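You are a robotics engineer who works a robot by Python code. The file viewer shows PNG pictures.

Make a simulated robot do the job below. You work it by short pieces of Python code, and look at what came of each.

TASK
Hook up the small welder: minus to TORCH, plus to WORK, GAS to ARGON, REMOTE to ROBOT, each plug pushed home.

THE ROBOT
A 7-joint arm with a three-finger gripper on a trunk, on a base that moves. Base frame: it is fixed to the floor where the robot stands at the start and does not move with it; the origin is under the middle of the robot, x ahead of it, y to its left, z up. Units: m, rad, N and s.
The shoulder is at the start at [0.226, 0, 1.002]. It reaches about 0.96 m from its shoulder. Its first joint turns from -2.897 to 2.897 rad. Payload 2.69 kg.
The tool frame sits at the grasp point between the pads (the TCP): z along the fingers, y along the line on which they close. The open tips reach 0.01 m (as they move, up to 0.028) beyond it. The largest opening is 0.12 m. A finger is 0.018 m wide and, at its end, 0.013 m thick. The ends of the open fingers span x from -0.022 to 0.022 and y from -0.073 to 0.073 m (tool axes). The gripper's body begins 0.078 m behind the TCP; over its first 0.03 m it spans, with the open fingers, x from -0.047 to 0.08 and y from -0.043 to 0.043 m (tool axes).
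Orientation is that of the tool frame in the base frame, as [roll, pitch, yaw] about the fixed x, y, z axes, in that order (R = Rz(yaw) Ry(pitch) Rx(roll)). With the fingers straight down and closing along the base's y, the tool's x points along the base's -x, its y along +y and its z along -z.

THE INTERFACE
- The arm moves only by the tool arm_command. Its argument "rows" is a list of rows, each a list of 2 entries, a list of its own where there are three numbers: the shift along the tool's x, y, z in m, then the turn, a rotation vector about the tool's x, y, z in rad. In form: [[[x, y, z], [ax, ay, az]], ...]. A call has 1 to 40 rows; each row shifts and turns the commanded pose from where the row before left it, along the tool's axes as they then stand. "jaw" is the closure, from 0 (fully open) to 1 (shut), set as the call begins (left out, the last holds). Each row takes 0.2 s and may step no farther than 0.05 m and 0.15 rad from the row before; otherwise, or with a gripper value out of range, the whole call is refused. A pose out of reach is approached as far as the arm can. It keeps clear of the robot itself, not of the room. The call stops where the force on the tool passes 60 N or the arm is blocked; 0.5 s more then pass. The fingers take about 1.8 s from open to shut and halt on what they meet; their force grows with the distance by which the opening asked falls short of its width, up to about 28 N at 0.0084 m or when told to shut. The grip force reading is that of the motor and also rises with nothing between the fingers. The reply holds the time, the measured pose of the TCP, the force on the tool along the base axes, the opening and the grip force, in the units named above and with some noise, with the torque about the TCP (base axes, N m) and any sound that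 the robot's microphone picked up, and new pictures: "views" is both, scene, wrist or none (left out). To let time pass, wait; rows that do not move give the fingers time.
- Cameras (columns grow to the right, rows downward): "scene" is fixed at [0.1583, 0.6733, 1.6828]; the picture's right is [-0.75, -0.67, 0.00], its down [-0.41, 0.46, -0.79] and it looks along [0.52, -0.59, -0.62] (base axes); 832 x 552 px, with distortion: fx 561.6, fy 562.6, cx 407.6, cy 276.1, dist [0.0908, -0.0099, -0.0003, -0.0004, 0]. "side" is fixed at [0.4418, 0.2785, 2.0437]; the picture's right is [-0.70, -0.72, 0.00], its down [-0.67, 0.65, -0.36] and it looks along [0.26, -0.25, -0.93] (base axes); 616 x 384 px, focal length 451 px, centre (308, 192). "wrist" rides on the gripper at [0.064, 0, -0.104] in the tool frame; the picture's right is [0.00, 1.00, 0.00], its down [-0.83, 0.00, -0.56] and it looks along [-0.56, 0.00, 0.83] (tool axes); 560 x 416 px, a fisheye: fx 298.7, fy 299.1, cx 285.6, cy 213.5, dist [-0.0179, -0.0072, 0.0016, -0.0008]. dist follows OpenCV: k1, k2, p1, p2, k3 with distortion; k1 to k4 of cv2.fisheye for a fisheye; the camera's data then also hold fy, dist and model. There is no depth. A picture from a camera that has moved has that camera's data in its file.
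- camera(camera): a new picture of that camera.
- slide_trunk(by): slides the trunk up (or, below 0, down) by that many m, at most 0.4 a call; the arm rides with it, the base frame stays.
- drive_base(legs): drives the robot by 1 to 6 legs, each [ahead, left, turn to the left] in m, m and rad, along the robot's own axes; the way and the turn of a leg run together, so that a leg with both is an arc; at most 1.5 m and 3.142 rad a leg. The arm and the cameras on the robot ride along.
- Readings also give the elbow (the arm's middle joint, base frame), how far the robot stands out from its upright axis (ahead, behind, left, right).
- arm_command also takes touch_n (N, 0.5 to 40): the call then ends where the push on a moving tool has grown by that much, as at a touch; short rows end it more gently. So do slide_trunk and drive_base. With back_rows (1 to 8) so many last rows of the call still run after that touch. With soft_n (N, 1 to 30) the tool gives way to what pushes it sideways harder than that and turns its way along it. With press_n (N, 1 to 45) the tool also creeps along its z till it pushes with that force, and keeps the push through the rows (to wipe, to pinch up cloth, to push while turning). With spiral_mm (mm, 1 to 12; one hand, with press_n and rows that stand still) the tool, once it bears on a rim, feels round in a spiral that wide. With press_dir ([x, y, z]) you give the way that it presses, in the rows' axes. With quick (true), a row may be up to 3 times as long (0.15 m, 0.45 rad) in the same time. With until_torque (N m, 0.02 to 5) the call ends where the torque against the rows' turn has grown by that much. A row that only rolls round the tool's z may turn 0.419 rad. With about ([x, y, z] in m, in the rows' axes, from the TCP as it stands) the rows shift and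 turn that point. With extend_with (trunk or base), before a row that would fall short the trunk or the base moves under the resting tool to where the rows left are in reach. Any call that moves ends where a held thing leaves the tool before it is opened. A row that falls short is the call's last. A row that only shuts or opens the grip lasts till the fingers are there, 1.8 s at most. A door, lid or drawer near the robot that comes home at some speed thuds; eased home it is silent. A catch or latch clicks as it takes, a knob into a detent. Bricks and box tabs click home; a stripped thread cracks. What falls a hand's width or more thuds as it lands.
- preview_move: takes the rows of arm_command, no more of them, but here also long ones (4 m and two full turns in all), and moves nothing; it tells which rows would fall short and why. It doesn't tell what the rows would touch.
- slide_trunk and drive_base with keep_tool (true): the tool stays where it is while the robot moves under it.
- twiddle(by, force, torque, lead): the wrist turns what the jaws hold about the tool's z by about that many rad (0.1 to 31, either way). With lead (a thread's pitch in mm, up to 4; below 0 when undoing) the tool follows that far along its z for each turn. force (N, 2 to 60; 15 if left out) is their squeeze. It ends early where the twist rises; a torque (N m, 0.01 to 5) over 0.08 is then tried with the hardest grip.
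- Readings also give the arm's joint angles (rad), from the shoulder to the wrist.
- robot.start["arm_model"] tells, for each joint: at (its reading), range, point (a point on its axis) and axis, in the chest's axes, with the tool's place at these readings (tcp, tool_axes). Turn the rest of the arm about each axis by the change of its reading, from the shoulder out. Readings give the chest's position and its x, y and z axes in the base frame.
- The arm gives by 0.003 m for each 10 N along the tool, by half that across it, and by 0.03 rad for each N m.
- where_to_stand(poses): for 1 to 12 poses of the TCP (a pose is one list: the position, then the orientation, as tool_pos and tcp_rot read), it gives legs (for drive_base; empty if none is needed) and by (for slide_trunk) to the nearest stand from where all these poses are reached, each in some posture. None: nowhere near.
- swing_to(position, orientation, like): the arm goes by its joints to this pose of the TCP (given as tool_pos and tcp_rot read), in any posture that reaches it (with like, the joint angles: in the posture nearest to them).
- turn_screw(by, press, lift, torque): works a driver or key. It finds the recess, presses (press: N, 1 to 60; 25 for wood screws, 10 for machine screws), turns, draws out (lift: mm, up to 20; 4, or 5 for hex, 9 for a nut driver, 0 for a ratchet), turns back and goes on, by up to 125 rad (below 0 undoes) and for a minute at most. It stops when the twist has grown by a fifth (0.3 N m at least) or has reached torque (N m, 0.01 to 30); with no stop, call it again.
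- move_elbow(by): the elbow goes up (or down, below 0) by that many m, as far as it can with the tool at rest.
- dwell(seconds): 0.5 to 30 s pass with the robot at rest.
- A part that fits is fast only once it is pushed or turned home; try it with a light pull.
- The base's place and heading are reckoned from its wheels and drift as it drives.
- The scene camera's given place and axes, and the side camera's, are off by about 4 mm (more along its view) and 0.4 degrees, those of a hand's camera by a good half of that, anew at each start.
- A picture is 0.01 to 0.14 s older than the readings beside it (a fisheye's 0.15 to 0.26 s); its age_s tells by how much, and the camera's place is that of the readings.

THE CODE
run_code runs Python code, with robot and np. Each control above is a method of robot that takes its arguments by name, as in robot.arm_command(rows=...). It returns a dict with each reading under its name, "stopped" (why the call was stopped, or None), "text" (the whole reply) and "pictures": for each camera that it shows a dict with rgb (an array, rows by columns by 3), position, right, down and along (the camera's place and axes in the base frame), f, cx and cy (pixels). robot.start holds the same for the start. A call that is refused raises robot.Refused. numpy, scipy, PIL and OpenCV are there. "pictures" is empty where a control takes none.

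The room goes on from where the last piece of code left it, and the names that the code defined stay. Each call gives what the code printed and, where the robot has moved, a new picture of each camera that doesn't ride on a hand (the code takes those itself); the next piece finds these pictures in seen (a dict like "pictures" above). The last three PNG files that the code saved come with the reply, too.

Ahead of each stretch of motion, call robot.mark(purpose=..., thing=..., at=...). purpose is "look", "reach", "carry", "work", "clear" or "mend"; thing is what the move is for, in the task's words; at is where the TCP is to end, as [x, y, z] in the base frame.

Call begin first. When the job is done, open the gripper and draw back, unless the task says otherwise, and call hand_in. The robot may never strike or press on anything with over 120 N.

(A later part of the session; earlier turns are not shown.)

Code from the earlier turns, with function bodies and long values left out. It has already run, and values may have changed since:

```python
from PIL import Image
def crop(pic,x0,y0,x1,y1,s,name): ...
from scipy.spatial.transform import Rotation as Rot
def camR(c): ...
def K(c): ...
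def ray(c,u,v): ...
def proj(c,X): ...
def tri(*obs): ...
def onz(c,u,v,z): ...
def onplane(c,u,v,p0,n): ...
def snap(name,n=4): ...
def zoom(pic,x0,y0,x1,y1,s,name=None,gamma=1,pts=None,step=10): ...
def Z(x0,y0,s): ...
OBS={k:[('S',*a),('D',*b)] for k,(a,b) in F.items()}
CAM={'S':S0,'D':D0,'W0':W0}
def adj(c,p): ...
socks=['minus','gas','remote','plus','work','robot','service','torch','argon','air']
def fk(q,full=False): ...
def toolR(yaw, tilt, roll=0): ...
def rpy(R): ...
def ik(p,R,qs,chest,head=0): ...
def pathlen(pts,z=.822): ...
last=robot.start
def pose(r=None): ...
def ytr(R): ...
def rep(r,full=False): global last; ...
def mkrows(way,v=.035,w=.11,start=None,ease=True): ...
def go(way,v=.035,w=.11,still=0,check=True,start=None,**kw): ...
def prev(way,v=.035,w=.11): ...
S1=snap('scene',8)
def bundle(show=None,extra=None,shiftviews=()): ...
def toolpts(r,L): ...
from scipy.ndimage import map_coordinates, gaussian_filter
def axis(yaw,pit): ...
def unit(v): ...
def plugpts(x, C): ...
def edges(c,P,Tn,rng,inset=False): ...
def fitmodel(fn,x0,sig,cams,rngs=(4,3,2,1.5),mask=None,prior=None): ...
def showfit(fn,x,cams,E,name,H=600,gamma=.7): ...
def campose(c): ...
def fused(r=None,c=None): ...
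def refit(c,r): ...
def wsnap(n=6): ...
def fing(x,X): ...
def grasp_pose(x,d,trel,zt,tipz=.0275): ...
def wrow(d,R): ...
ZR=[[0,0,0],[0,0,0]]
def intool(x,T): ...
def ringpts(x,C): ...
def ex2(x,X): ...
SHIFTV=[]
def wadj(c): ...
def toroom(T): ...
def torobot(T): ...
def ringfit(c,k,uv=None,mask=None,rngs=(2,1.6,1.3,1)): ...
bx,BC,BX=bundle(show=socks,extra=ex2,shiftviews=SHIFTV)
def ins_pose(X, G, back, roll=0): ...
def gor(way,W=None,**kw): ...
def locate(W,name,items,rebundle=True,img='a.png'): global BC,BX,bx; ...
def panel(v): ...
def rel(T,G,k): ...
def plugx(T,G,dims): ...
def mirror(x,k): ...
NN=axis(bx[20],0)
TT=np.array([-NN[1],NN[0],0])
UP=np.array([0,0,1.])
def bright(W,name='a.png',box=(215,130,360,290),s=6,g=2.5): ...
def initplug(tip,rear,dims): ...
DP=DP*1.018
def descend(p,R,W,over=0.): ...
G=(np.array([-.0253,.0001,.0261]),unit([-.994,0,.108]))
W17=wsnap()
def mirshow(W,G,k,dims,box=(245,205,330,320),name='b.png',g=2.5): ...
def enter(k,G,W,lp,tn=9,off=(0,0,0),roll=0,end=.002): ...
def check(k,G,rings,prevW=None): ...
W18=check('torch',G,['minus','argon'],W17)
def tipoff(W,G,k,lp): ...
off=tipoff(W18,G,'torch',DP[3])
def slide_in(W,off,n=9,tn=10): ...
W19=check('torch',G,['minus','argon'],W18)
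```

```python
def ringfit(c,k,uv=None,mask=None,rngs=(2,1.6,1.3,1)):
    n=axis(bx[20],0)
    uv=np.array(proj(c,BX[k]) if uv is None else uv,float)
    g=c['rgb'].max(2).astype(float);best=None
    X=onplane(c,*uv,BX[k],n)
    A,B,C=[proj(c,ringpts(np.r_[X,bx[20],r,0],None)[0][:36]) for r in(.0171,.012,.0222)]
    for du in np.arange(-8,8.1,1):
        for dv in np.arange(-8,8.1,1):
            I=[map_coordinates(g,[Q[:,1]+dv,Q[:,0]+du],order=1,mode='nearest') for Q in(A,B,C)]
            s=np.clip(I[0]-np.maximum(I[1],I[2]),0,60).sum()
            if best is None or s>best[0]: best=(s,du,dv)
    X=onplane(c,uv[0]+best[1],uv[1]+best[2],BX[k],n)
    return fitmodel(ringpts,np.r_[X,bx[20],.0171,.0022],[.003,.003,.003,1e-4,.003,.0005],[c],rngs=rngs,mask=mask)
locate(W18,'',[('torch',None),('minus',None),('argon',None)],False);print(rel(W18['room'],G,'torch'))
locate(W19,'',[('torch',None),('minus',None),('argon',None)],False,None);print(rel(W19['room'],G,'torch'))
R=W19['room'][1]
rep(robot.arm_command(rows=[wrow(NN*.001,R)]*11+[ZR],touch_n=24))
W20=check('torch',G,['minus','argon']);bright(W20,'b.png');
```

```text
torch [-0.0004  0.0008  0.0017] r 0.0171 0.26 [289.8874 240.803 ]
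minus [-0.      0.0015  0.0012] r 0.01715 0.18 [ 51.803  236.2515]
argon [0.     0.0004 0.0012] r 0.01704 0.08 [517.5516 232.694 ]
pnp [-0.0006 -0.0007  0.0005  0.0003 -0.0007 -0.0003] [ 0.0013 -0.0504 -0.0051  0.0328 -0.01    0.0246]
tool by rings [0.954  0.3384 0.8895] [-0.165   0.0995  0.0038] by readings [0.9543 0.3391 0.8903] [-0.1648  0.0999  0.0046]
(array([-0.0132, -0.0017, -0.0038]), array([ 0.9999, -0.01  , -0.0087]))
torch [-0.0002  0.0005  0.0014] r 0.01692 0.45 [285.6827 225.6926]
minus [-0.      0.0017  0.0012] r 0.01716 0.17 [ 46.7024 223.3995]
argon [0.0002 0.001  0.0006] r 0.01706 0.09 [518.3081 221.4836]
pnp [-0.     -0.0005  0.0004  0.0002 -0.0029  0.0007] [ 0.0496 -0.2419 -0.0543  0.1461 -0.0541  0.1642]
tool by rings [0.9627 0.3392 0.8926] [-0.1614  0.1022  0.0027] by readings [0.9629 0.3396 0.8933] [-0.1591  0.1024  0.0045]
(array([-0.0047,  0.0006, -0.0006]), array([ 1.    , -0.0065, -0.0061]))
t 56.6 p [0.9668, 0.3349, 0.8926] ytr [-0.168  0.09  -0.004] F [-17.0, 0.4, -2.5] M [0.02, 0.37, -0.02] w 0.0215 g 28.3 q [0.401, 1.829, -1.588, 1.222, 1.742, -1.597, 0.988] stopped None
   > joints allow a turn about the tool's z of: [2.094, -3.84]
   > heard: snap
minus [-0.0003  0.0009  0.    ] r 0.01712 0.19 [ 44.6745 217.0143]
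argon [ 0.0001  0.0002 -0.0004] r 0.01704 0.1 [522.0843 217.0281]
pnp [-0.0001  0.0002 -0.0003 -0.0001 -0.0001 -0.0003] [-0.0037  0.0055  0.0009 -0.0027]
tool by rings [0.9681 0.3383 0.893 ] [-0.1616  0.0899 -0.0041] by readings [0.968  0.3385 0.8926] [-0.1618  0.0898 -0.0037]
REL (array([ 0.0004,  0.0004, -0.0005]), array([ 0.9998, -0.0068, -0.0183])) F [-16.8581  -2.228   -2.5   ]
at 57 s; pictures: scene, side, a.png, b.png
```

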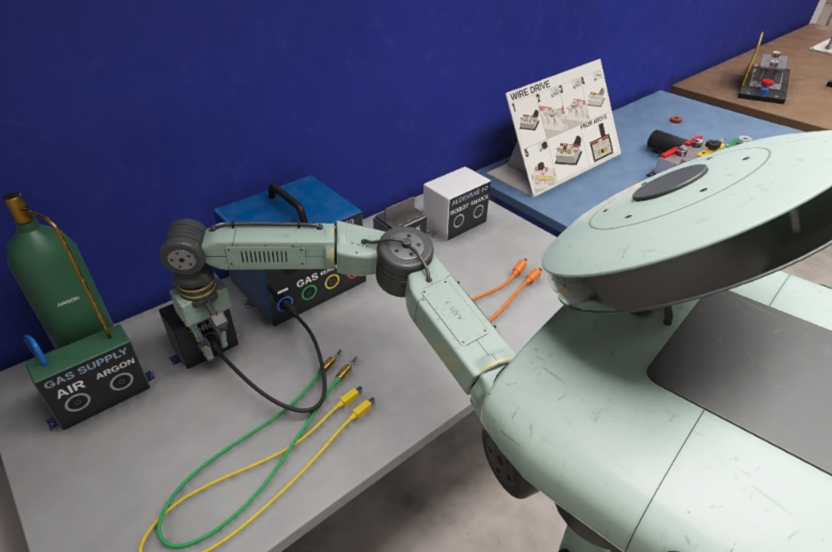

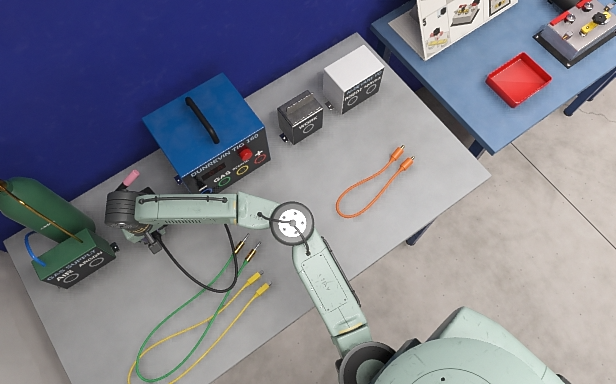

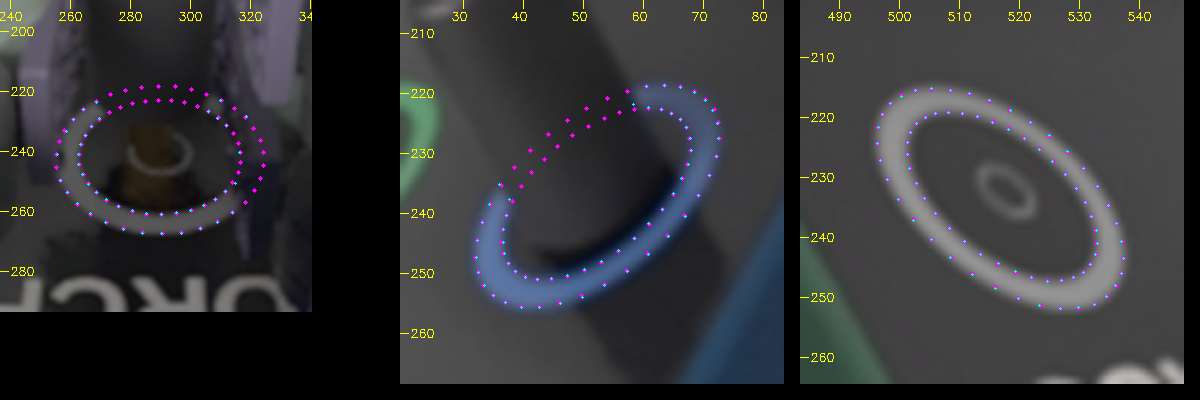

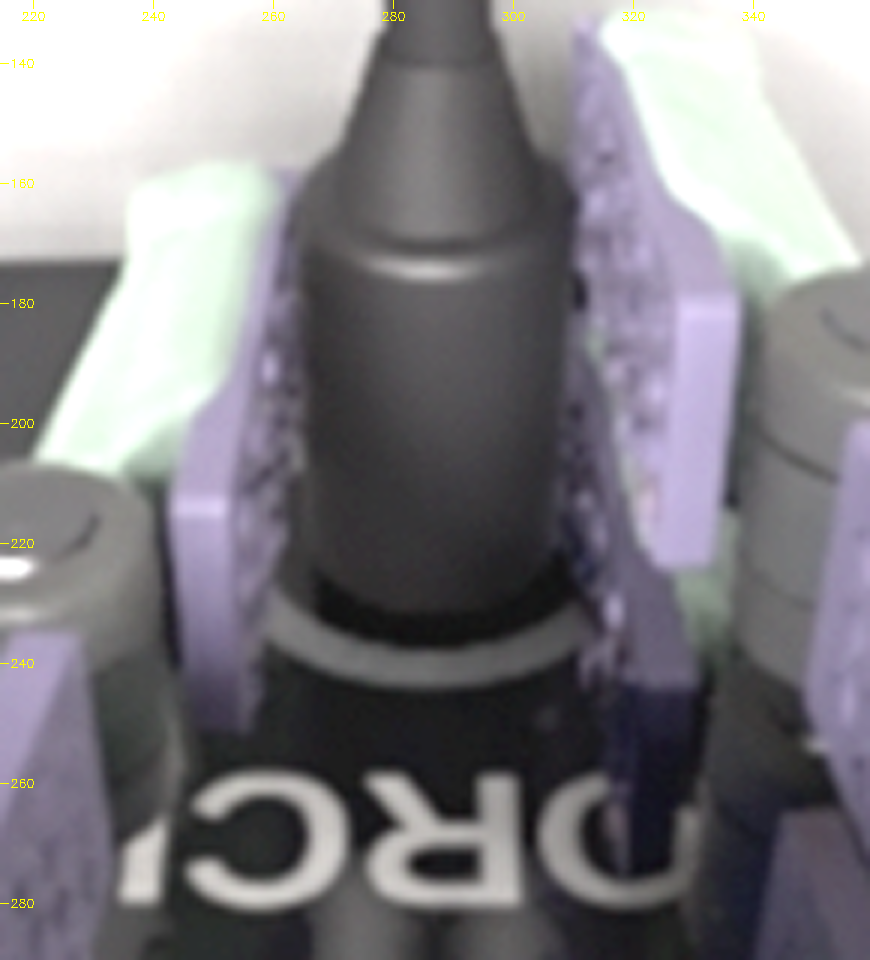

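```python
def pull(R,target=4.):
    F=-panel(np.array(last['ft_force']))[0]
    d=(F+target)/3600+.0022
    n=max(1,int(np.ceil((d-.002)/.003)))
    return rep(robot.arm_command(rows=[wrow(-NN*(d-.002)/n,R)]*n+[wrow(-NN*.001,R)]*2+[ZR]))
pull(R)
W21=check('torch',G,['minus','argon'])
S=adj(S1,bx[:6]);D=adj(snap('side',6),bx[6:12]);XO=[];ims=[]
for a,b in(('o1tip','o1c'),('o2tip','o2c')):
    x,sd,E,rms=fitmodel(plugpts,initplug(BX[a],BX[b],DP),[.003]*3+[.1,.1]+[1e-5]*4,[S,D]);print(x,sd,rms);XO.append(x);ims.append(showfit(plugpts,x,[S,D],E,None,450))
Image.fromarray(np.hstack(ims)).save('a.png')
```

```text
t 57.7 p [0.9679, 0.3345, 0.8922] ytr [-0.164  0.108  0.001] F [3.3, 2.5, -4.5] M [0.04, 0.08, 0.1] w 0.0215 g 27.7 q [0.417, 1.831, -1.581, 1.253, 1.73, -1.583, 1.004] stopped None
   > joints allow a turn about the tool's z of: [2.094, -4.014]
minus [-0.0001  0.0018  0.001 ] r 0.01712 0.18 [ 43.9451 217.4247]
argon [-0.0001 -0.001   0.0009] r 0.017 0.09 [521.5541 216.7521]
pnp [-0.0002 -0.0005 -0.0005  0.0002 -0.0002 -0.0008] [-0.0061  0.0073  0.0024 -0.0128]
tool by rings [0.9677 0.3382 0.8924] [-0.1599  0.1074  0.0004] by readings [0.9684 0.3383 0.8924] [-0.1604  0.1077  0.0011]
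REL (array([ 0.0005,  0.0003, -0.0006]), array([ 1.    , -0.005 , -0.0008])) F [ 2.8747  2.9793 -4.5   ]
[ 0.6844 -0.3404  0.8376 -1.496   0.1648  0.0108  0.0344  0.0038  0.0145] [0.0004 0.0006 0.0007 0.016  0.0262 0.     0.     0.     0.    ] 0.5142495567834253
[ 0.6415 -0.3352  0.8335 -1.5858  0.0489  0.0108  0.0344  0.0038  0.0145] [0.0003 0.0005 0.0006 0.012  0.0149 0.     0.     0.     0.    ] 0.334232414764643
at 58 s; pictures: scene, side, a.png
```

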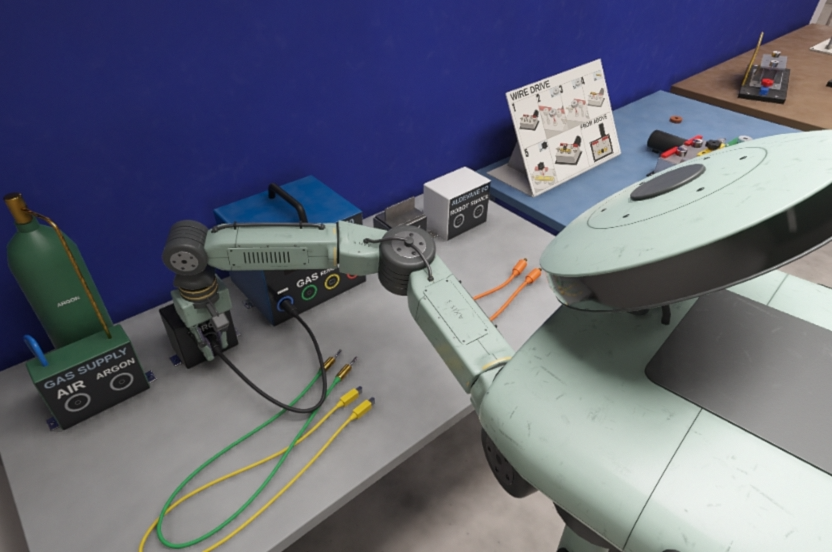

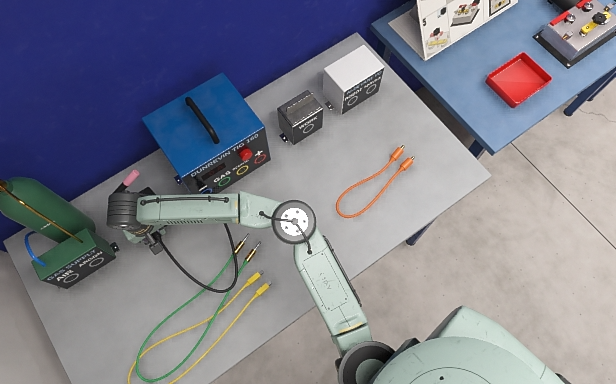

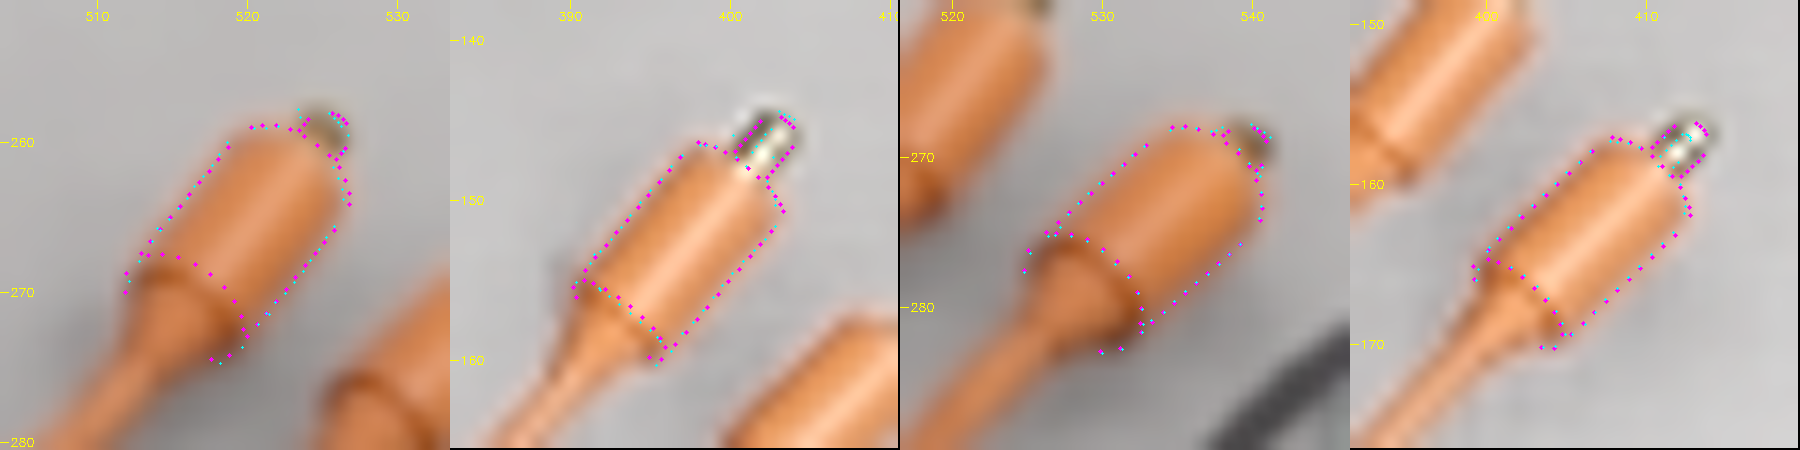

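```python
def release(thing,jaw=.7):
    p1,R1=fused()
    robot.mark(purpose='clear',thing=thing,at=(p1-R1[:,2]*.045-NN*.006).tolist())
    rep(robot.arm_command(rows=[ZR],jaw=jaw))
    p1,R1=toroom(fused());return (p1-R1[:,2]*.045-NN*.006,R1)
p,R2,e=grasp_pose(XO[0],.0255,.11,.821);print(p,e)
p1,R1=toroom(fused())
way=[(p1-R1[:,2]*.045-NN*.006,R1),([.87,.28,.97],toolR(-.4,.15)),([.74,-.1,.96],toolR(-1.15,.22)),(p+[0,0,.05],R2)]
prev([torobot(t) for t in way+[(p,R2)]],v=.04)
way[0]=release('black plug in TORCH')
robot.mark(purpose='reach',thing='orange lead, plug for plus',at=torobot((p,R2))[0].tolist())
gor(way,v=.04,w=.13,still=2)
W22=wsnap();c=wadj(W22)
zoom(W22,0,0,560,416,2,'a.png',.8,proj(c,np.r_[plugpts(XO[0],c['position'])[0],list(BX.values())]),step=50);
```

```text
[ 0.6821 -0.3097  0.8534] 0.020846368900127702
22 every row is in reach
t 58.9 p [0.9671, 0.3344, 0.8938] ytr [-0.166  0.108  0.001] F [0.3, 0.9, 1.1] M [0.04, 0.03, 0.01] w 0.0357 g 0.1 q [0.417, 1.831, -1.58, 1.253, 1.73, -1.585, 1.004] stopped None
   > mean force: [-0.05, 0.16, -0.71]
   > joints allow a turn about the tool's z of: [2.094, -4.014]
t 63.8 p [0.6714, -0.3114, 0.9038] ytr [-1.504  0.275  0.002] F [-0.4, 0.3, 0.6] M [0.0, 0.02, -0.01] w 0.0357 g 0.0 q [1.73, 1.784, -1.459, 1.525, 1.515, -1.618, 1.3] stopped None
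   > mean force: [-0.49, -0.16, 0.15]
   > joints allow a turn about the tool's z of: [1.745, -4.189]
at 64 s; pictures: scene, side, a.png
```

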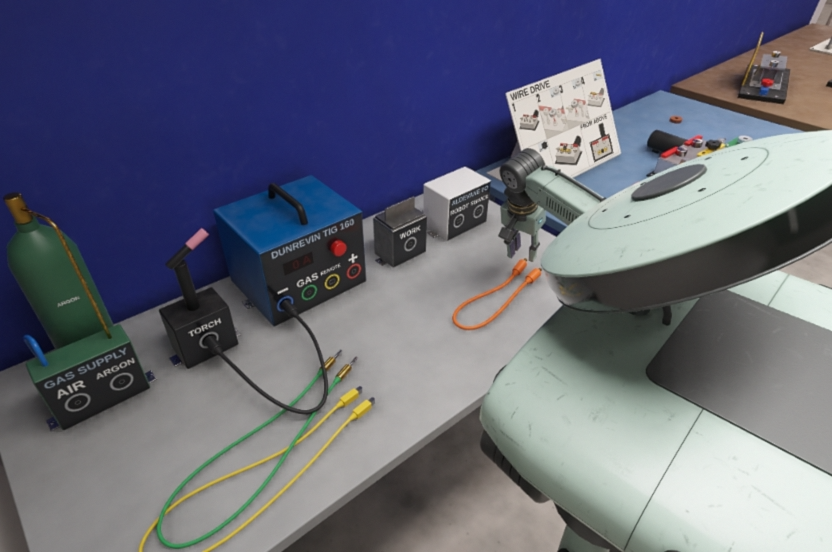

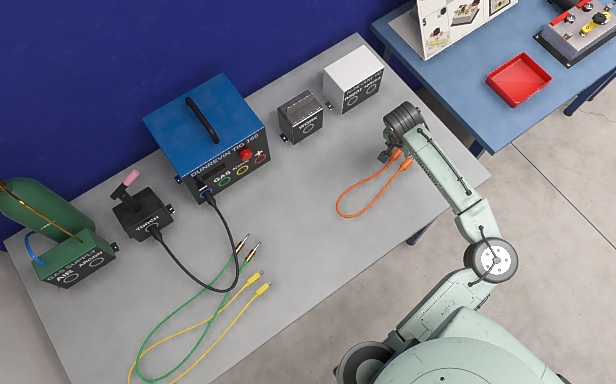

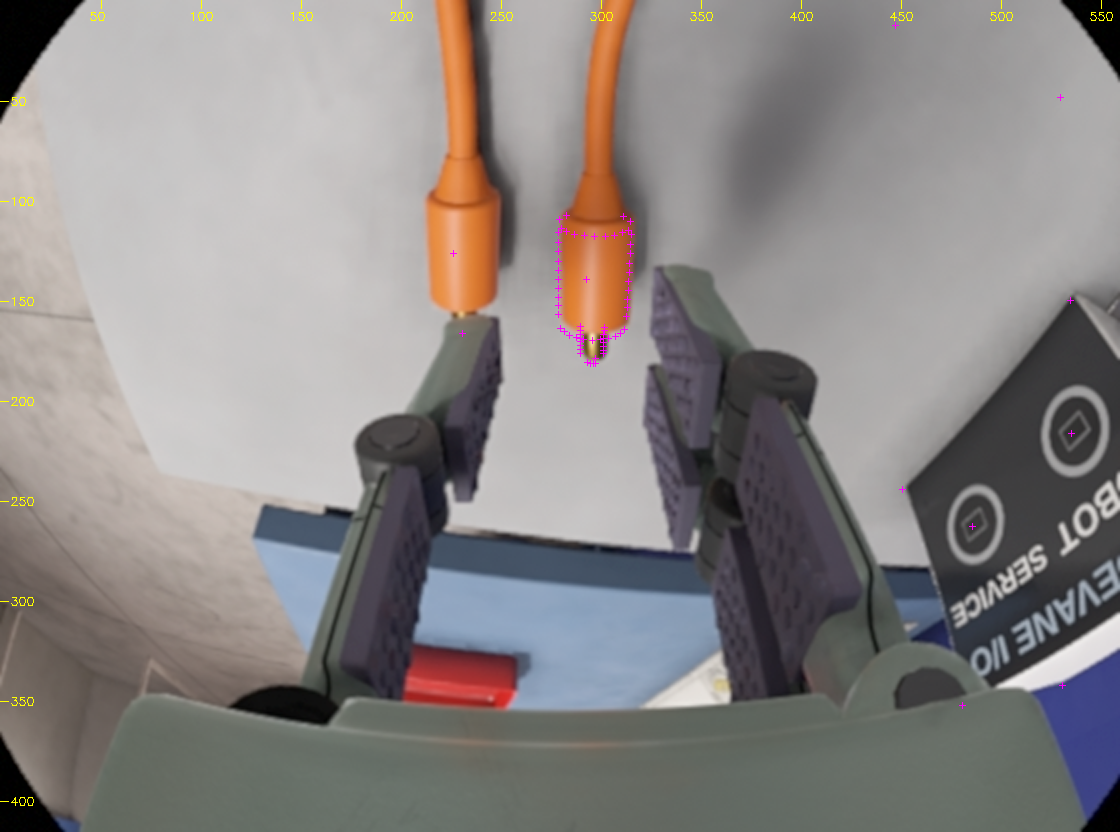

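```python
for nm,W,ks in(('W18',W18,['torch','minus','argon']),('W21',W21,['minus','argon'])):
    CAM[nm]=W;SHIFTV.append(nm);c=wadj(W)
    for k in ks: OBS[k].append((nm,*proj(c,ringfit(c,k)[0][:3])))
locate(W22,'W22',[('robot',None),('service',None)],img='b.png')
NN=axis(bx[20],0);TT=np.array([-NN[1],NN[0],0])
c=wadj(W22);S=adj(S1,bx[:6]);D=BC['D']
x0=XO[0].copy();x0[1]+=.002
x,sd,E,rms=fitmodel(plugpts,x0,[.003]*3+[.1,.1]+[1e-5]*4,[c,S,D],rngs=(5,4,3,2,1.5));print(x,sd,rms)
xw,sd,E,rms=fitmodel(plugpts,x,[.003,.003,.001,.03,.03]+[1e-5]*4,[c]);print(xw,sd,rms)
showfit(plugpts,xw,[c],E,'a.png',900)
print(grasp_pose(xw,.0255,.11,.8212))
```

```text
robot [ 0.0007  0.0018 -0.    ] r 0.01711 0.08 [536.7623 215.0072]
service [ 0.0004  0.0016 -0.    ] r 0.01714 0.06 [486.869  261.7813]
cost 32.56353518404572 222
[[ 0.0005 -0.0004  0.0073 -0.0106 -0.001   0.0002]
 [ 0.0005  0.0011  0.0048 -0.     -0.0017  0.0034]
 [-0.0009 -0.0017 -0.0004 -0.0055  0.0043  0.0026]]
table,sock,yaw,d [ 0.8215  0.8694 -0.1558  0.9311] [0.0008 0.0008 0.0019 0.0008] shift [ 0.0014 -0.001   0.0046]
W0 [ 0.0006  0.0001  0.0001 -0.0001  0.0004 -0.0004]
W1 [ 0.     -0.0002 -0.0005 -0.0003 -0.0002  0.0005]
W2 [-0.0002 -0.0005  0.      0.0006 -0.      0.0003]
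W5 [ 0.0006  0.0002 -0.0004 -0.0003  0.0004 -0.0002]
W6 [ 0.0005  0.0007  0.0009 -0.0004  0.0004 -0.0003]
W7 [-0.0004  0.0002 -0.0005 -0.0001  0.0002  0.0002]
W8 [ 0.0001 -0.0003  0.0003  0.0001 -0.0002  0.0004]
W18 [-0.0004 -0.0003  0.0005  0.0001 -0.0003  0.0001]
W21 [ 0.     -0.0002 -0.0004  0.      0.     -0.0002]
W22 [-0.0001  0.0002  0.0002 -0.0001 -0.0001  0.0001]
robot [ 0.8886 -0.3431  0.8694] [0.001  0.0009 0.0008] [[0.0, -0.1], [-0.1, 0.1], [-0.0, 0.0], [-0.1, 0.0]]
service [ 0.8774 -0.4141  0.8695] [0.0011 0.001  0.0008] [[-0.1, 0.1], [0.1, -0.0], [-0.0, -0.0], [0.0, -0.0]]
tool by rings [ 0.6753 -0.3099  0.9038] [-1.4993  0.2742  0.0016] by readings [ 0.6754 -0.3096  0.9038] [-1.4992  0.2742  0.0016]
[ 0.6846 -0.3391  0.8372 -1.4971  0.2299  0.0108  0.0344  0.0038  0.0145] [0.0001 0.0003 0.0003 0.0037 0.007  0.     0.     0.     0.    ] 0.3629560320872365
[ 0.6847 -0.3389  0.8375 -1.4971  0.2344  0.0108  0.0344  0.0038  0.0145] [0.0001 0.0004 0.0004 0.0037 0.0081 0.     0.     0.     0.    ] 0.324398188318689
(array([ 0.6822, -0.3059,  0.8545]), array([[-0.0693,  0.9973,  0.0249],
       [ 0.9387,  0.0737, -0.3367],
       [-0.3376,  0.    , -0.9413]]), np.float64(0.024382576088941656))
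at 64 s; pictures: b.png, a.png
```

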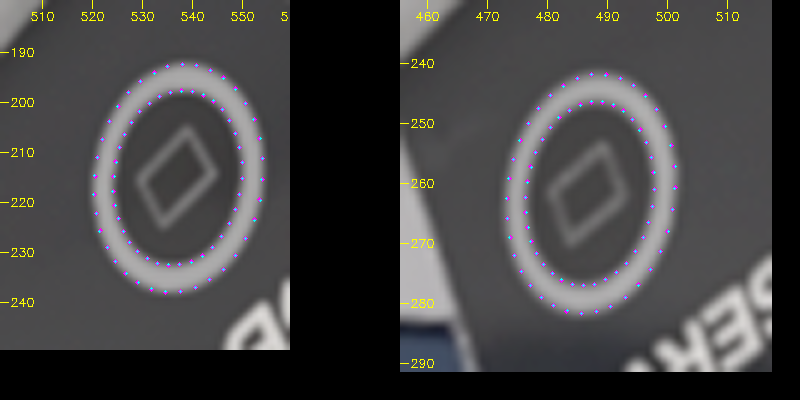

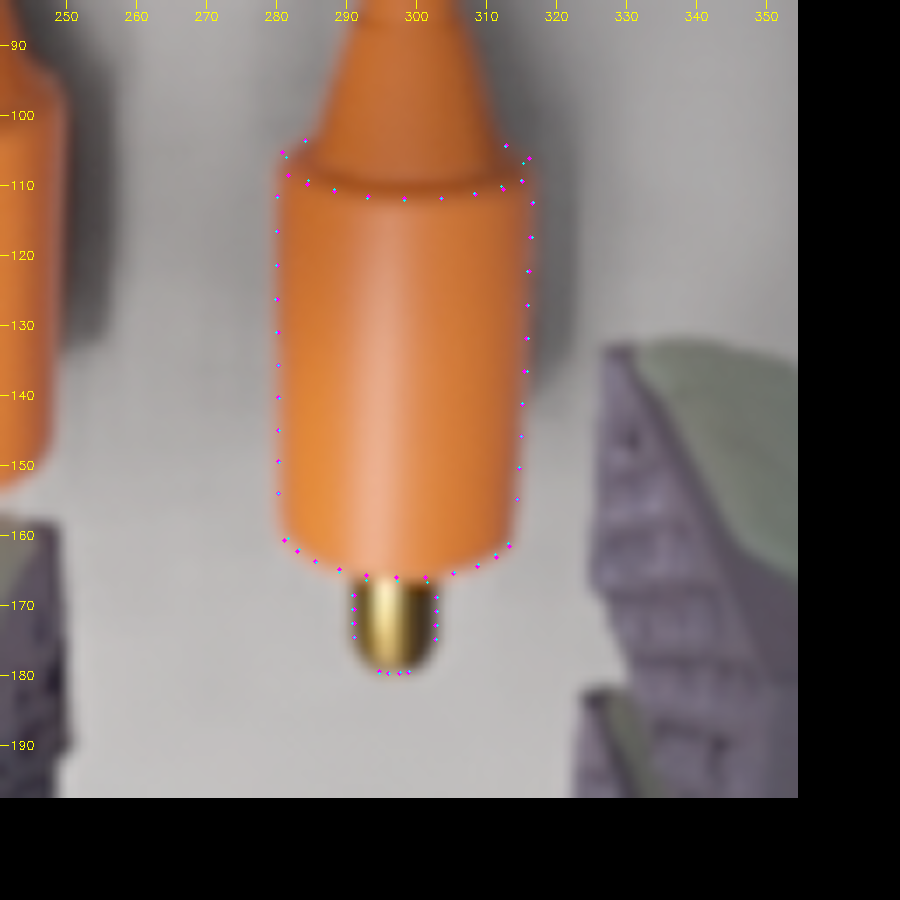

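```python
def descend(p,R,W):
    st=toroom(W['tool']);h=st[0][2]-p[2]
    rows=mkrows([(p+[0,0,min(.024,h*.55)],R),(p+[0,0,.003],R)],v=.005,w=.03,start=st,ease=False)+[wrow([0,0,-.001],R)]*3+[ZR]
    return rep(robot.arm_command(rows=rows,touch_n=3))
p,R,e=grasp_pose(xw,.0255,.10,.8215)
descend(p,R,W22)
W23=wsnap();c=wadj(W23);print(toroom(W23['tool'])[0]-p)
x3,sd,E,rms=fitmodel(plugpts,xw,[.002]*3+[.05,.05]+[1e-5]*4,[c]);G3=intool(x3,toroom(W23['tool']));print(x3,rms,G3)
a=showfit(plugpts,x3,[c],E,None,800)
if -.0275<G3[0][0]<-.0235 and abs(G3[0][1])<.003 and G3[0][2]<.029:
    rep(robot.arm_command(rows=[ZR],jaw=1))
    W24=wsnap();c=wadj(W24)
    x4,sd,E,rms=fitmodel(plugpts,x3,[.0015]*3+[.03,.03]+[1e-5]*4,[c]);G4=intool(x4,toroom(W24['tool']));print(x4,rms,G4)
    a=np.hstack([a,showfit(plugpts,x4,[c],E,None,800)])
Image.fromarray(a).save('a.png')
```

```text
t 66.8 p [0.6822, -0.3069, 0.8536] ytr [-1.501  0.334 -0.002] F [-0.1, -0.3, 0.0] M [0.0, -0.03, 0.01] w 0.0357 g 0.1 q [1.726, 1.735, -1.538, 1.602, 1.408, -1.538, 1.386] stopped None
   > joints allow a turn about the tool's z of: [1.571, -4.363]
[ 0.0033  0.0001 -0.0012]
[ 0.6856 -0.3385  0.837  -1.4961  0.2202  0.0108  0.0344  0.0038  0.0145] 0.3244480275186636 (array([-0.0252, -0.0022,  0.0261]), array([-0.9936,  0.0022,  0.113 ]))
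t 67.8 p [0.6822, -0.3069, 0.8536] ytr [-1.501  0.334 -0.002] F [-0.2, 0.3, -0.1] M [0.02, -0.01, 0.0] w 0.0222 g 27.3 q [1.726, 1.735, -1.538, 1.602, 1.408, -1.538, 1.386] stopped None
   > mean force: [0.01, -0.34, 0.08]
   > joints allow a turn about the tool's z of: [1.571, -4.363]
[ 0.6877 -0.3384  0.8373 -1.5084  0.2193  0.0108  0.0344  0.0038  0.0145] 0.4074520721259618 (array([-0.0253, -0.0002,  0.0259]), array([-0.9934, -0.0098,  0.1139]))
at 68 s; pictures: scene, side, a.png
```

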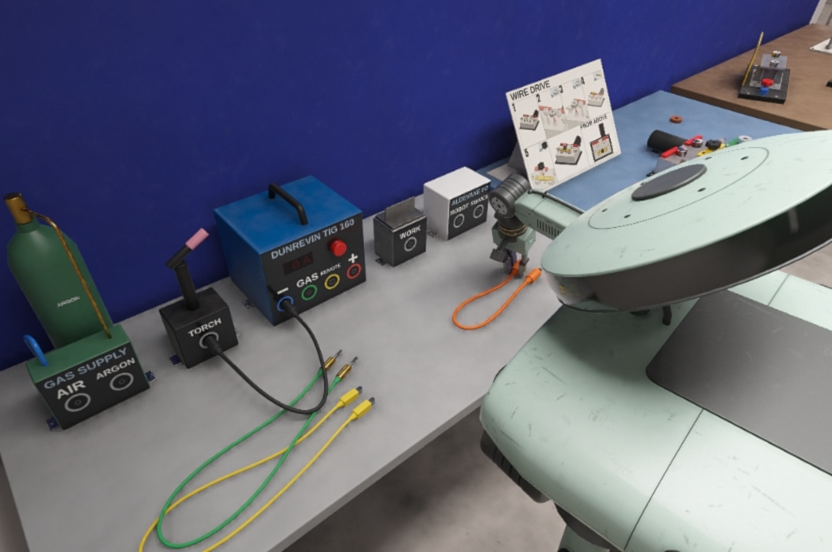

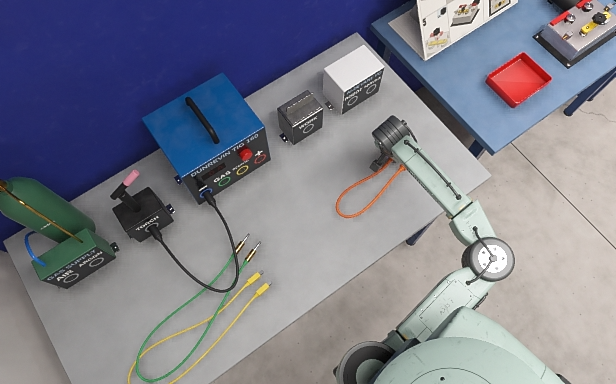

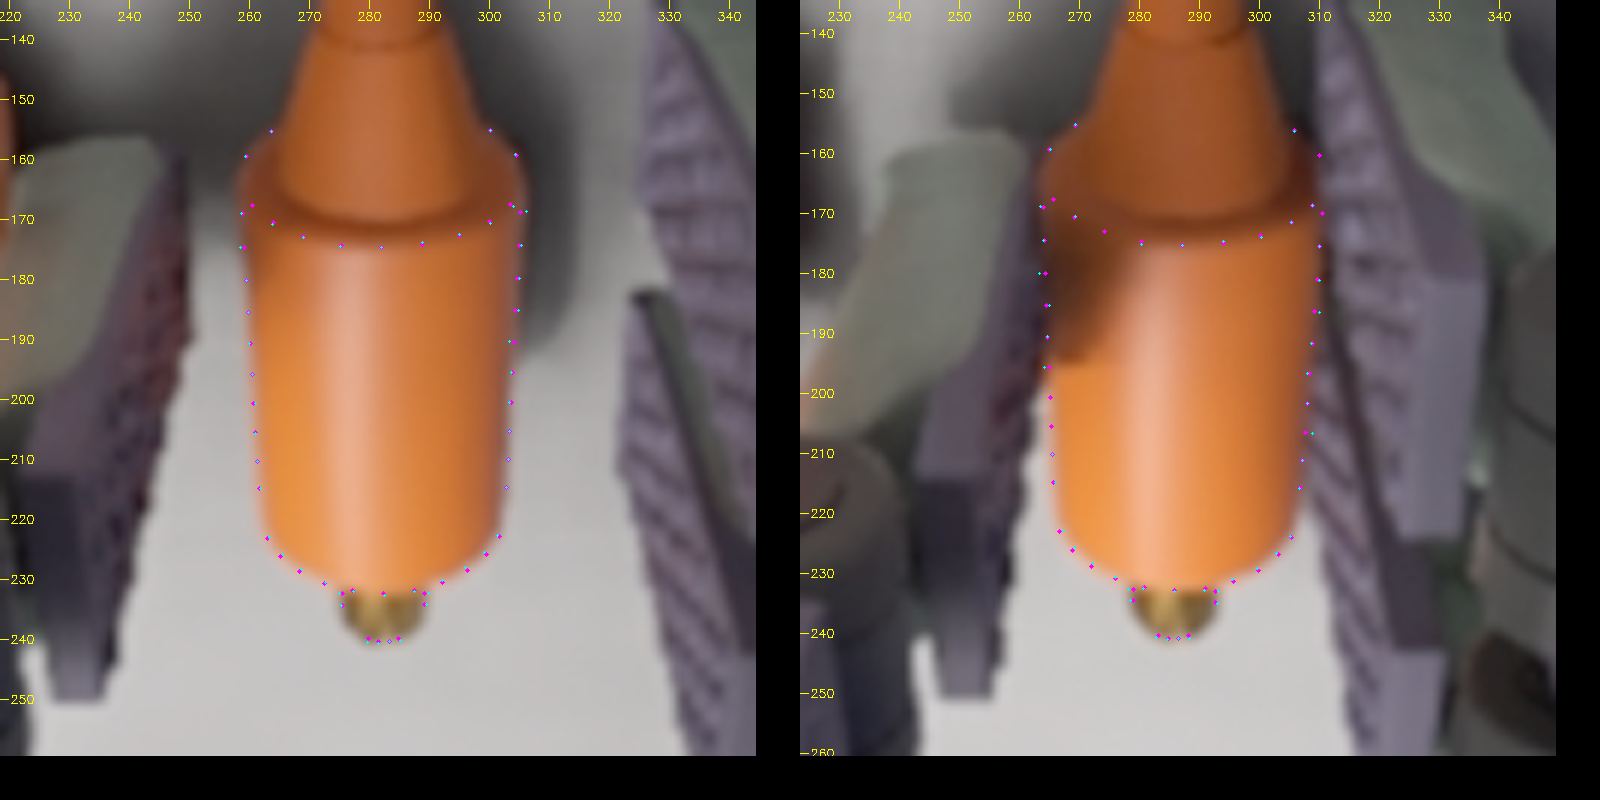

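```python
G=(np.array([-.0253,-.0002,.0259]),unit([-.9935,-.005,.113]));ROLL=.52
robot.mark(purpose='carry',thing='orange lead, plug for plus',at=torobot(ins_pose(BX['plus'],G,0,ROLL))[0].tolist())
p0,R0=toroom(W24['tool']);p,R=ins_pose(BX['plus'],G,.0145+.016,ROLL)
way=[(p0+[.003,.003,.035],R0),([.78,-.19,.925],toolR(-.85,.2,.2)),(p-NN*.05-TT*.012+UP*.005,R),(p-NN*.025,R),(p,R)]
prev([torobot(t) for t in way+[ins_pose(BX['plus'],G,-.005,ROLL)]])
gor(way,W24,v=.024,w=.11,still=2)
W25=wsnap();zoom(W25,0,0,560,416,2,'a.png',.8,proj(wadj(W25),[BX[k] for k in socks]),step=50);
```

```text
19 every row is in reach
t 72.1 p [0.8773, -0.016, 0.889] ytr [-0.15   0.138  0.522] F [0.1, 0.0, -0.4] M [-0.08, -0.01, -0.02] w 0.0222 g 27.5 q [1.264, 1.517, -1.262, 1.401, 1.923, -1.59, 0.37] stopped None
   > mean force: [0.5, -0.32, -0.56]
   > joints allow a turn about the tool's z of: [2.967, -3.316]
at 72 s; pictures: scene, side, a.png
```

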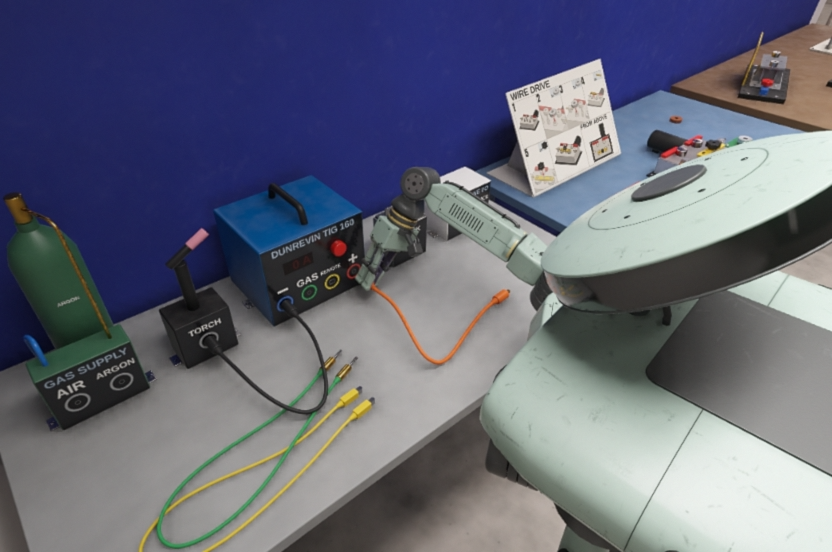

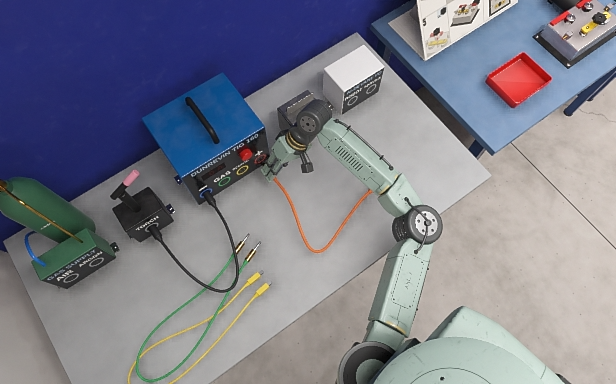

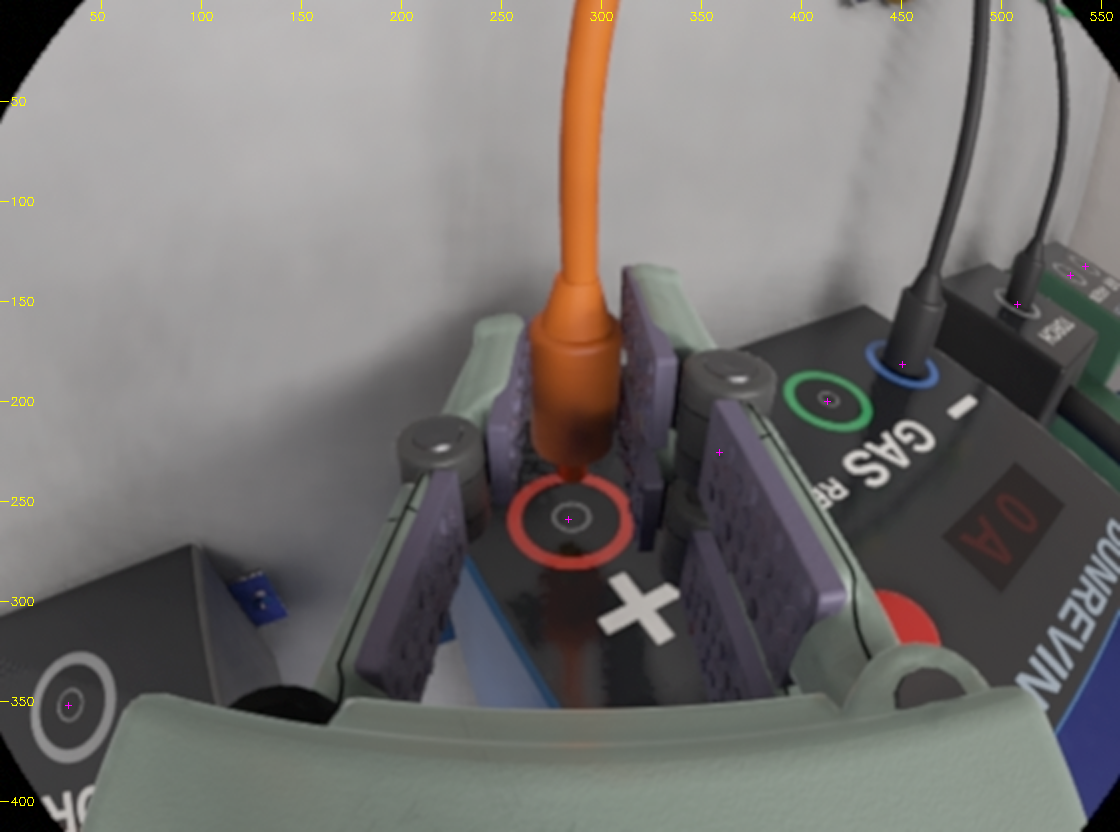

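```python
locate(W25,'',[('plus',None),('gas',None),('work',None)],False)
c=W25['cam'];x,sd,E,rms=fitmodel(plugpts,plugx(W25['room'],G,DP),[.0007]*3+[.02,.02]+[1e-5]*4,[c],rngs=(2.5,2,1.5));print(rms,intool(x,W25['room']),G)
Gn=intool(x,W25['room']);G=(np.array([G[0][0],Gn[0][1],G[0][2]]),unit([G[1][0],Gn[1][1],G[1][2]]))
print(rel(W25['room'],G,'plus'))
def closein(k,G,W,lp,roll=0,gap=.004):
    p,R=ins_pose(BX[k],G,lp+gap,roll)
    R0=W['room'][1];rv=Rot.from_matrix(R@R0.T).as_rotvec()
    if np.linalg.norm(rv)<.012:
        R=R0;p=BX[k]-NN*gap-R@(G[0]+lp*G[1])
    return rep(robot.arm_command(rows=mkrows([(p,R)],v=.004,start=W['room'],ease=False)+[ZR]*2,touch_n=6))
def tiprel(W,G,k,lp): return panel(W['room'][0]+W['room'][1]@(G[0]+lp*G[1])-BX[k])
robot.mark(purpose='work',thing='orange plug into plus',at=torobot(ins_pose(BX['plus'],G,0,ROLL))[0].tolist())
closein('plus',G,W25,DP[3],ROLL)
W26=check('plus',G,['plus','gas','work']);print('tip',tiprel(W26,G,'plus',DP[3]));mirshow(W26,G,'plus',DP,box=(245,195,330,300))
```

```text
plus [ 0.0002  0.001  -0.0004] r 0.01706 0.18 [285.117  258.3782]
gas [ 0.      0.0015 -0.0004] r 0.01704 0.11 [413.8282 199.425 ]
work [ 0.0006  0.0003 -0.0003] r 0.01716 0.07 [ 34.9265 352.2455]
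pnp [-0.0006  0.0004 -0.0001 -0.0012 -0.0006  0.0019] [ 0.0464  0.0494 -0.0382 -0.0037 -0.0294 -0.0392]
tool by rings [ 0.8797 -0.0141  0.8888] [-0.1494  0.1362  0.522 ] by readings [ 0.8795 -0.0133  0.8888] [-0.1472  0.136   0.5212]
0.5587305677339395 (array([-0.026 , -0.0003,  0.0264]), array([-0.996 , -0.0197,  0.0867])) (array([-0.0253, -0.0002,  0.0259]), array([-0.9936, -0.005 ,  0.113 ]))
(array([-0.0315,  0.0005, -0.0006]), array([ 0.9999, -0.0131, -0.0055]))
t 73.6 p [0.8917, -0.0203, 0.8897] ytr [-0.134  0.142  0.518] F [-0.4, -0.1, -0.7] M [-0.01, 0.0, -0.01] w 0.0222 g 27.7 q [1.227, 1.525, -1.272, 1.337, 1.923, -1.59, 0.325] stopped None
   > mean force: [0.37, -0.19, -0.95]
   > joints allow a turn about the tool's z of: [3.142, -3.316]
plus [-0.0004 -0.0007  0.0001] r 0.01697 0.26 [284.0968 242.7439]
gas [-0.0001 -0.0007 -0.0001] r 0.01706 0.1 [416.7886 188.1417]
work [ 0.0003  0.0004 -0.0004] r 0.01704 0.15 [ 19.9284 336.6225]
pnp [ 0.0009 -0.0003 -0.0007 -0.0008 -0.0022  0.    ] [ 0.0601 -0.0655 -0.062   0.0567 -0.0406  0.034 ]
tool by rings [ 0.8924 -0.0166  0.8899] [-0.1321  0.1401  0.5167] by readings [ 0.893  -0.017   0.8892] [-0.1304  0.1402  0.5183]
REL (array([-0.0188,  0.0003,  0.0005]), array([ 1.    ,  0.0022, -0.0022])) F [-0.3796 -0.1609 -0.7   ]
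tip [-0.0043  0.0004  0.0005]
at 74 s; pictures: scene, side, a.png, b.png
```

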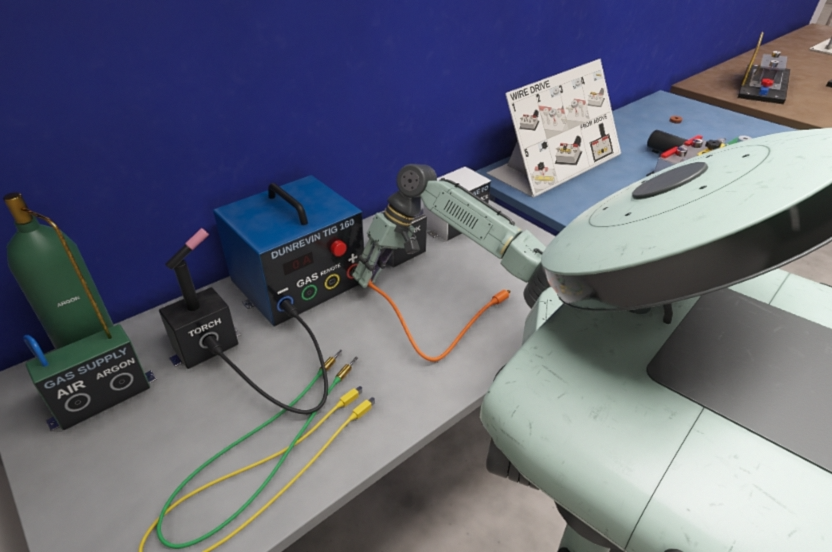

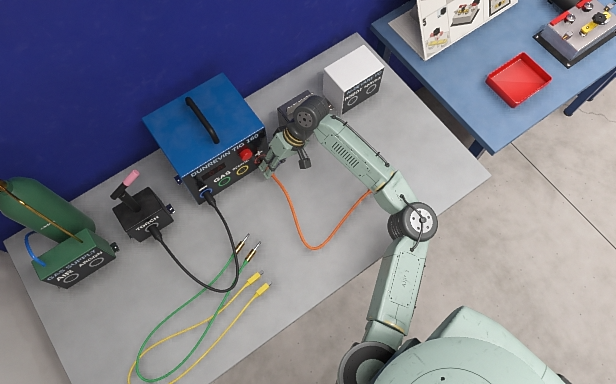

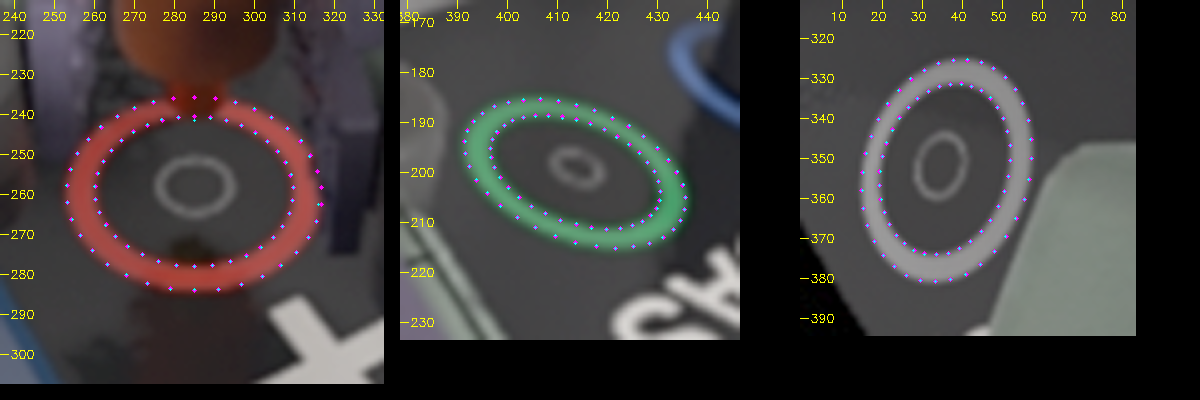

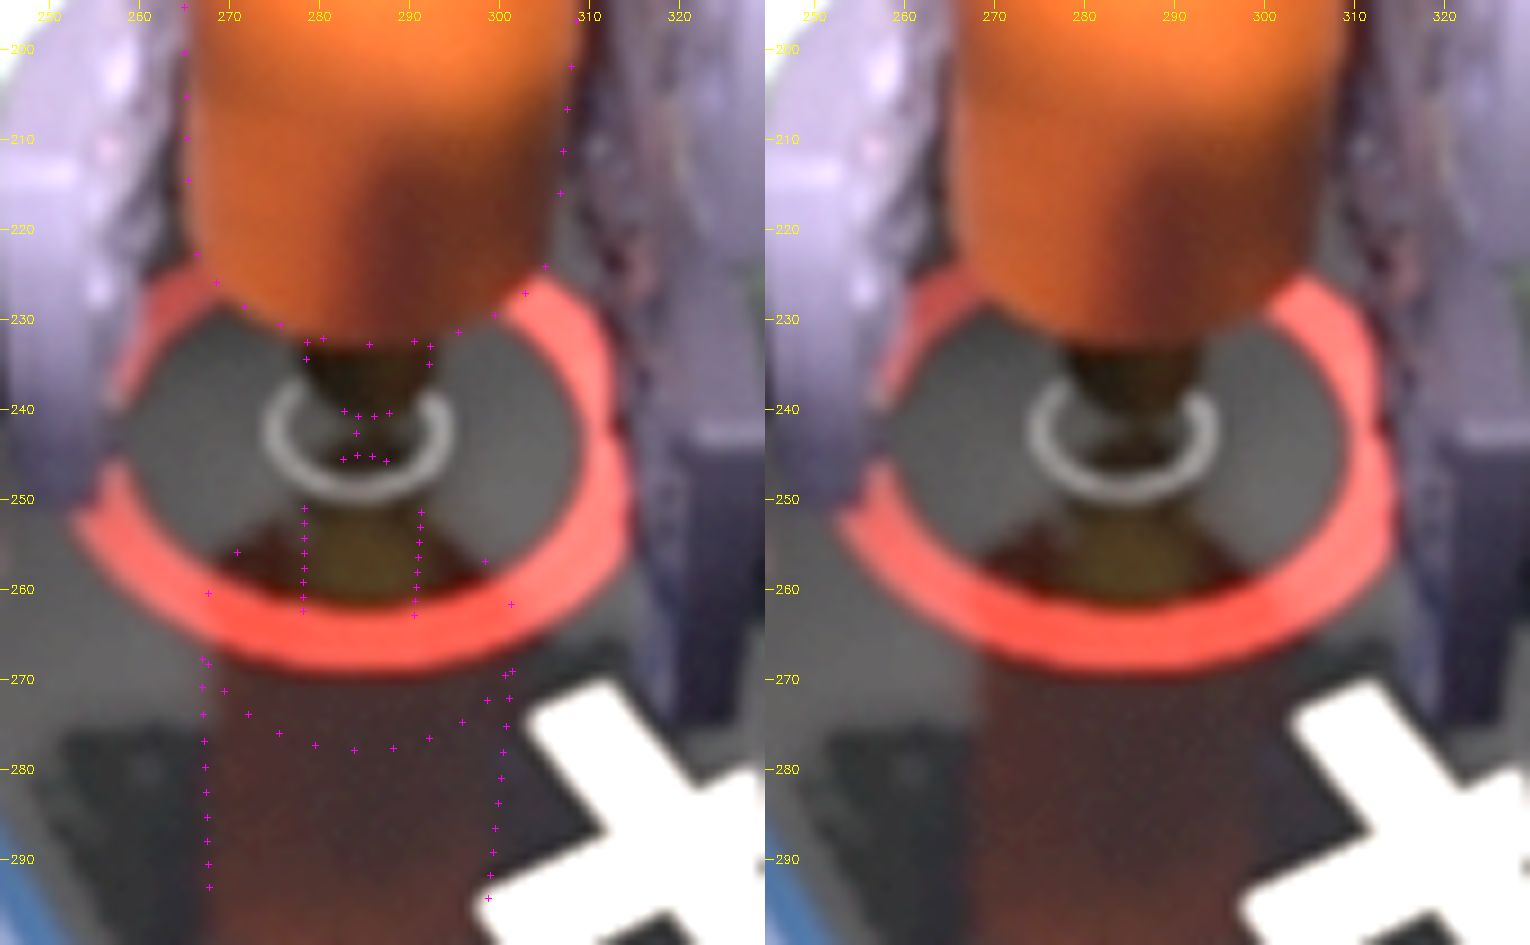

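```python
def pushin(W,G,k,lp,corr,tn=10,end=.002):
    R=W['room'][1];d=-rel(W['room'],G,k)[0][0]-end;n=int(np.ceil(d/.002))
    rows=[wrow(NN*d/n+(np.array(corr) if i==0 else 0),R) for i in range(n)]
    return rep(robot.arm_command(rows=rows,touch_n=tn))
def home(G,k,W,extra=.006,tn=24):
    T=toroom(fused());T=(T[0]+W['room'][0]-toroom(W['tool'])[0],T[1])
    s=rel(T,G,k)[0];print('at',s)
    if s[0]<-.008: return False
    F=max(0,-panel(np.array(last['ft_force']))[0]-2)
    d=-s[0]+extra-F/3600;n=int(np.ceil(d/.0012))
    rep(robot.arm_command(rows=[wrow(NN*d/n,T[1])]*n+[ZR],touch_n=tn));return True
pushin(W26,G,'plus',DP[3],-W26['room'][1][:,1]*.0005)
ok=home(G,'plus',W26)
W27=check('plus',G,['gas','work']);bright(W27,g=1.8);
```

```text
t 76.2 p [0.9042, -0.0219, 0.8905] ytr [-0.13   0.131  0.516] F [-1.5, -0.7, 0.4] M [0.0, -0.01, 0.03] w 0.0222 g 27.7 q [1.18, 1.532, -1.267, 1.262, 1.918, -1.613, 0.297] stopped stopped in row 9: the force on the tool changed by as much as was asked; the commanded pose now lies on the row's line, as far along as the tool got
   > joints allow a turn about the tool's z of: [3.142, -3.316]
   > stopped in row 9: the force on the tool changed by as much as was asked; the commanded pose now lies on the row's line, as far along as the tool got
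at [-0.0067  0.0007  0.0011]
t 79.1 p [0.9101, -0.0228, 0.8902] ytr [-0.137  0.118  0.517] F [-4.7, 1.4, 0.4] M [0.02, -0.02, -0.01] w 0.0222 g 27.8 q [1.157, 1.532, -1.262, 1.225, 1.913, -1.625, 0.286] stopped stopped in row 12: the force on the tool changed by as much as was asked; the commanded pose now lies on the row's line, as far along as the tool got
   > joints allow a turn about the tool's z of: [3.142, -3.316]
   > heard: snap
   > stopped in row 12: the force on the tool changed by as much as was asked; the commanded pose now lies on the row's line, as far along as the tool got
gas [0.0002 0.0006 0.0002] r 0.01703 0.14 [423.2379 170.0409]
work [0.0003 0.0014 0.0006] r 0.01707 0.19 [  1.2782 318.1515]
pnp [-0.0007 -0.0001 -0.0006 -0.0004 -0.0005  0.0009] [ 0.0008  0.0119 -0.0115 -0.0074]
tool by rings [ 0.9103 -0.0206  0.8901] [-0.1322  0.1194  0.5187] by readings [ 0.9108 -0.0198  0.8901] [-0.131   0.1196  0.5185]
REL (array([-0.0009, -0.0006,  0.0003]), array([ 0.9998,  0.0112, -0.018 ])) F [-4.8603  0.6538  0.4   ]
at 79 s; pictures: scene, side, a.png
```

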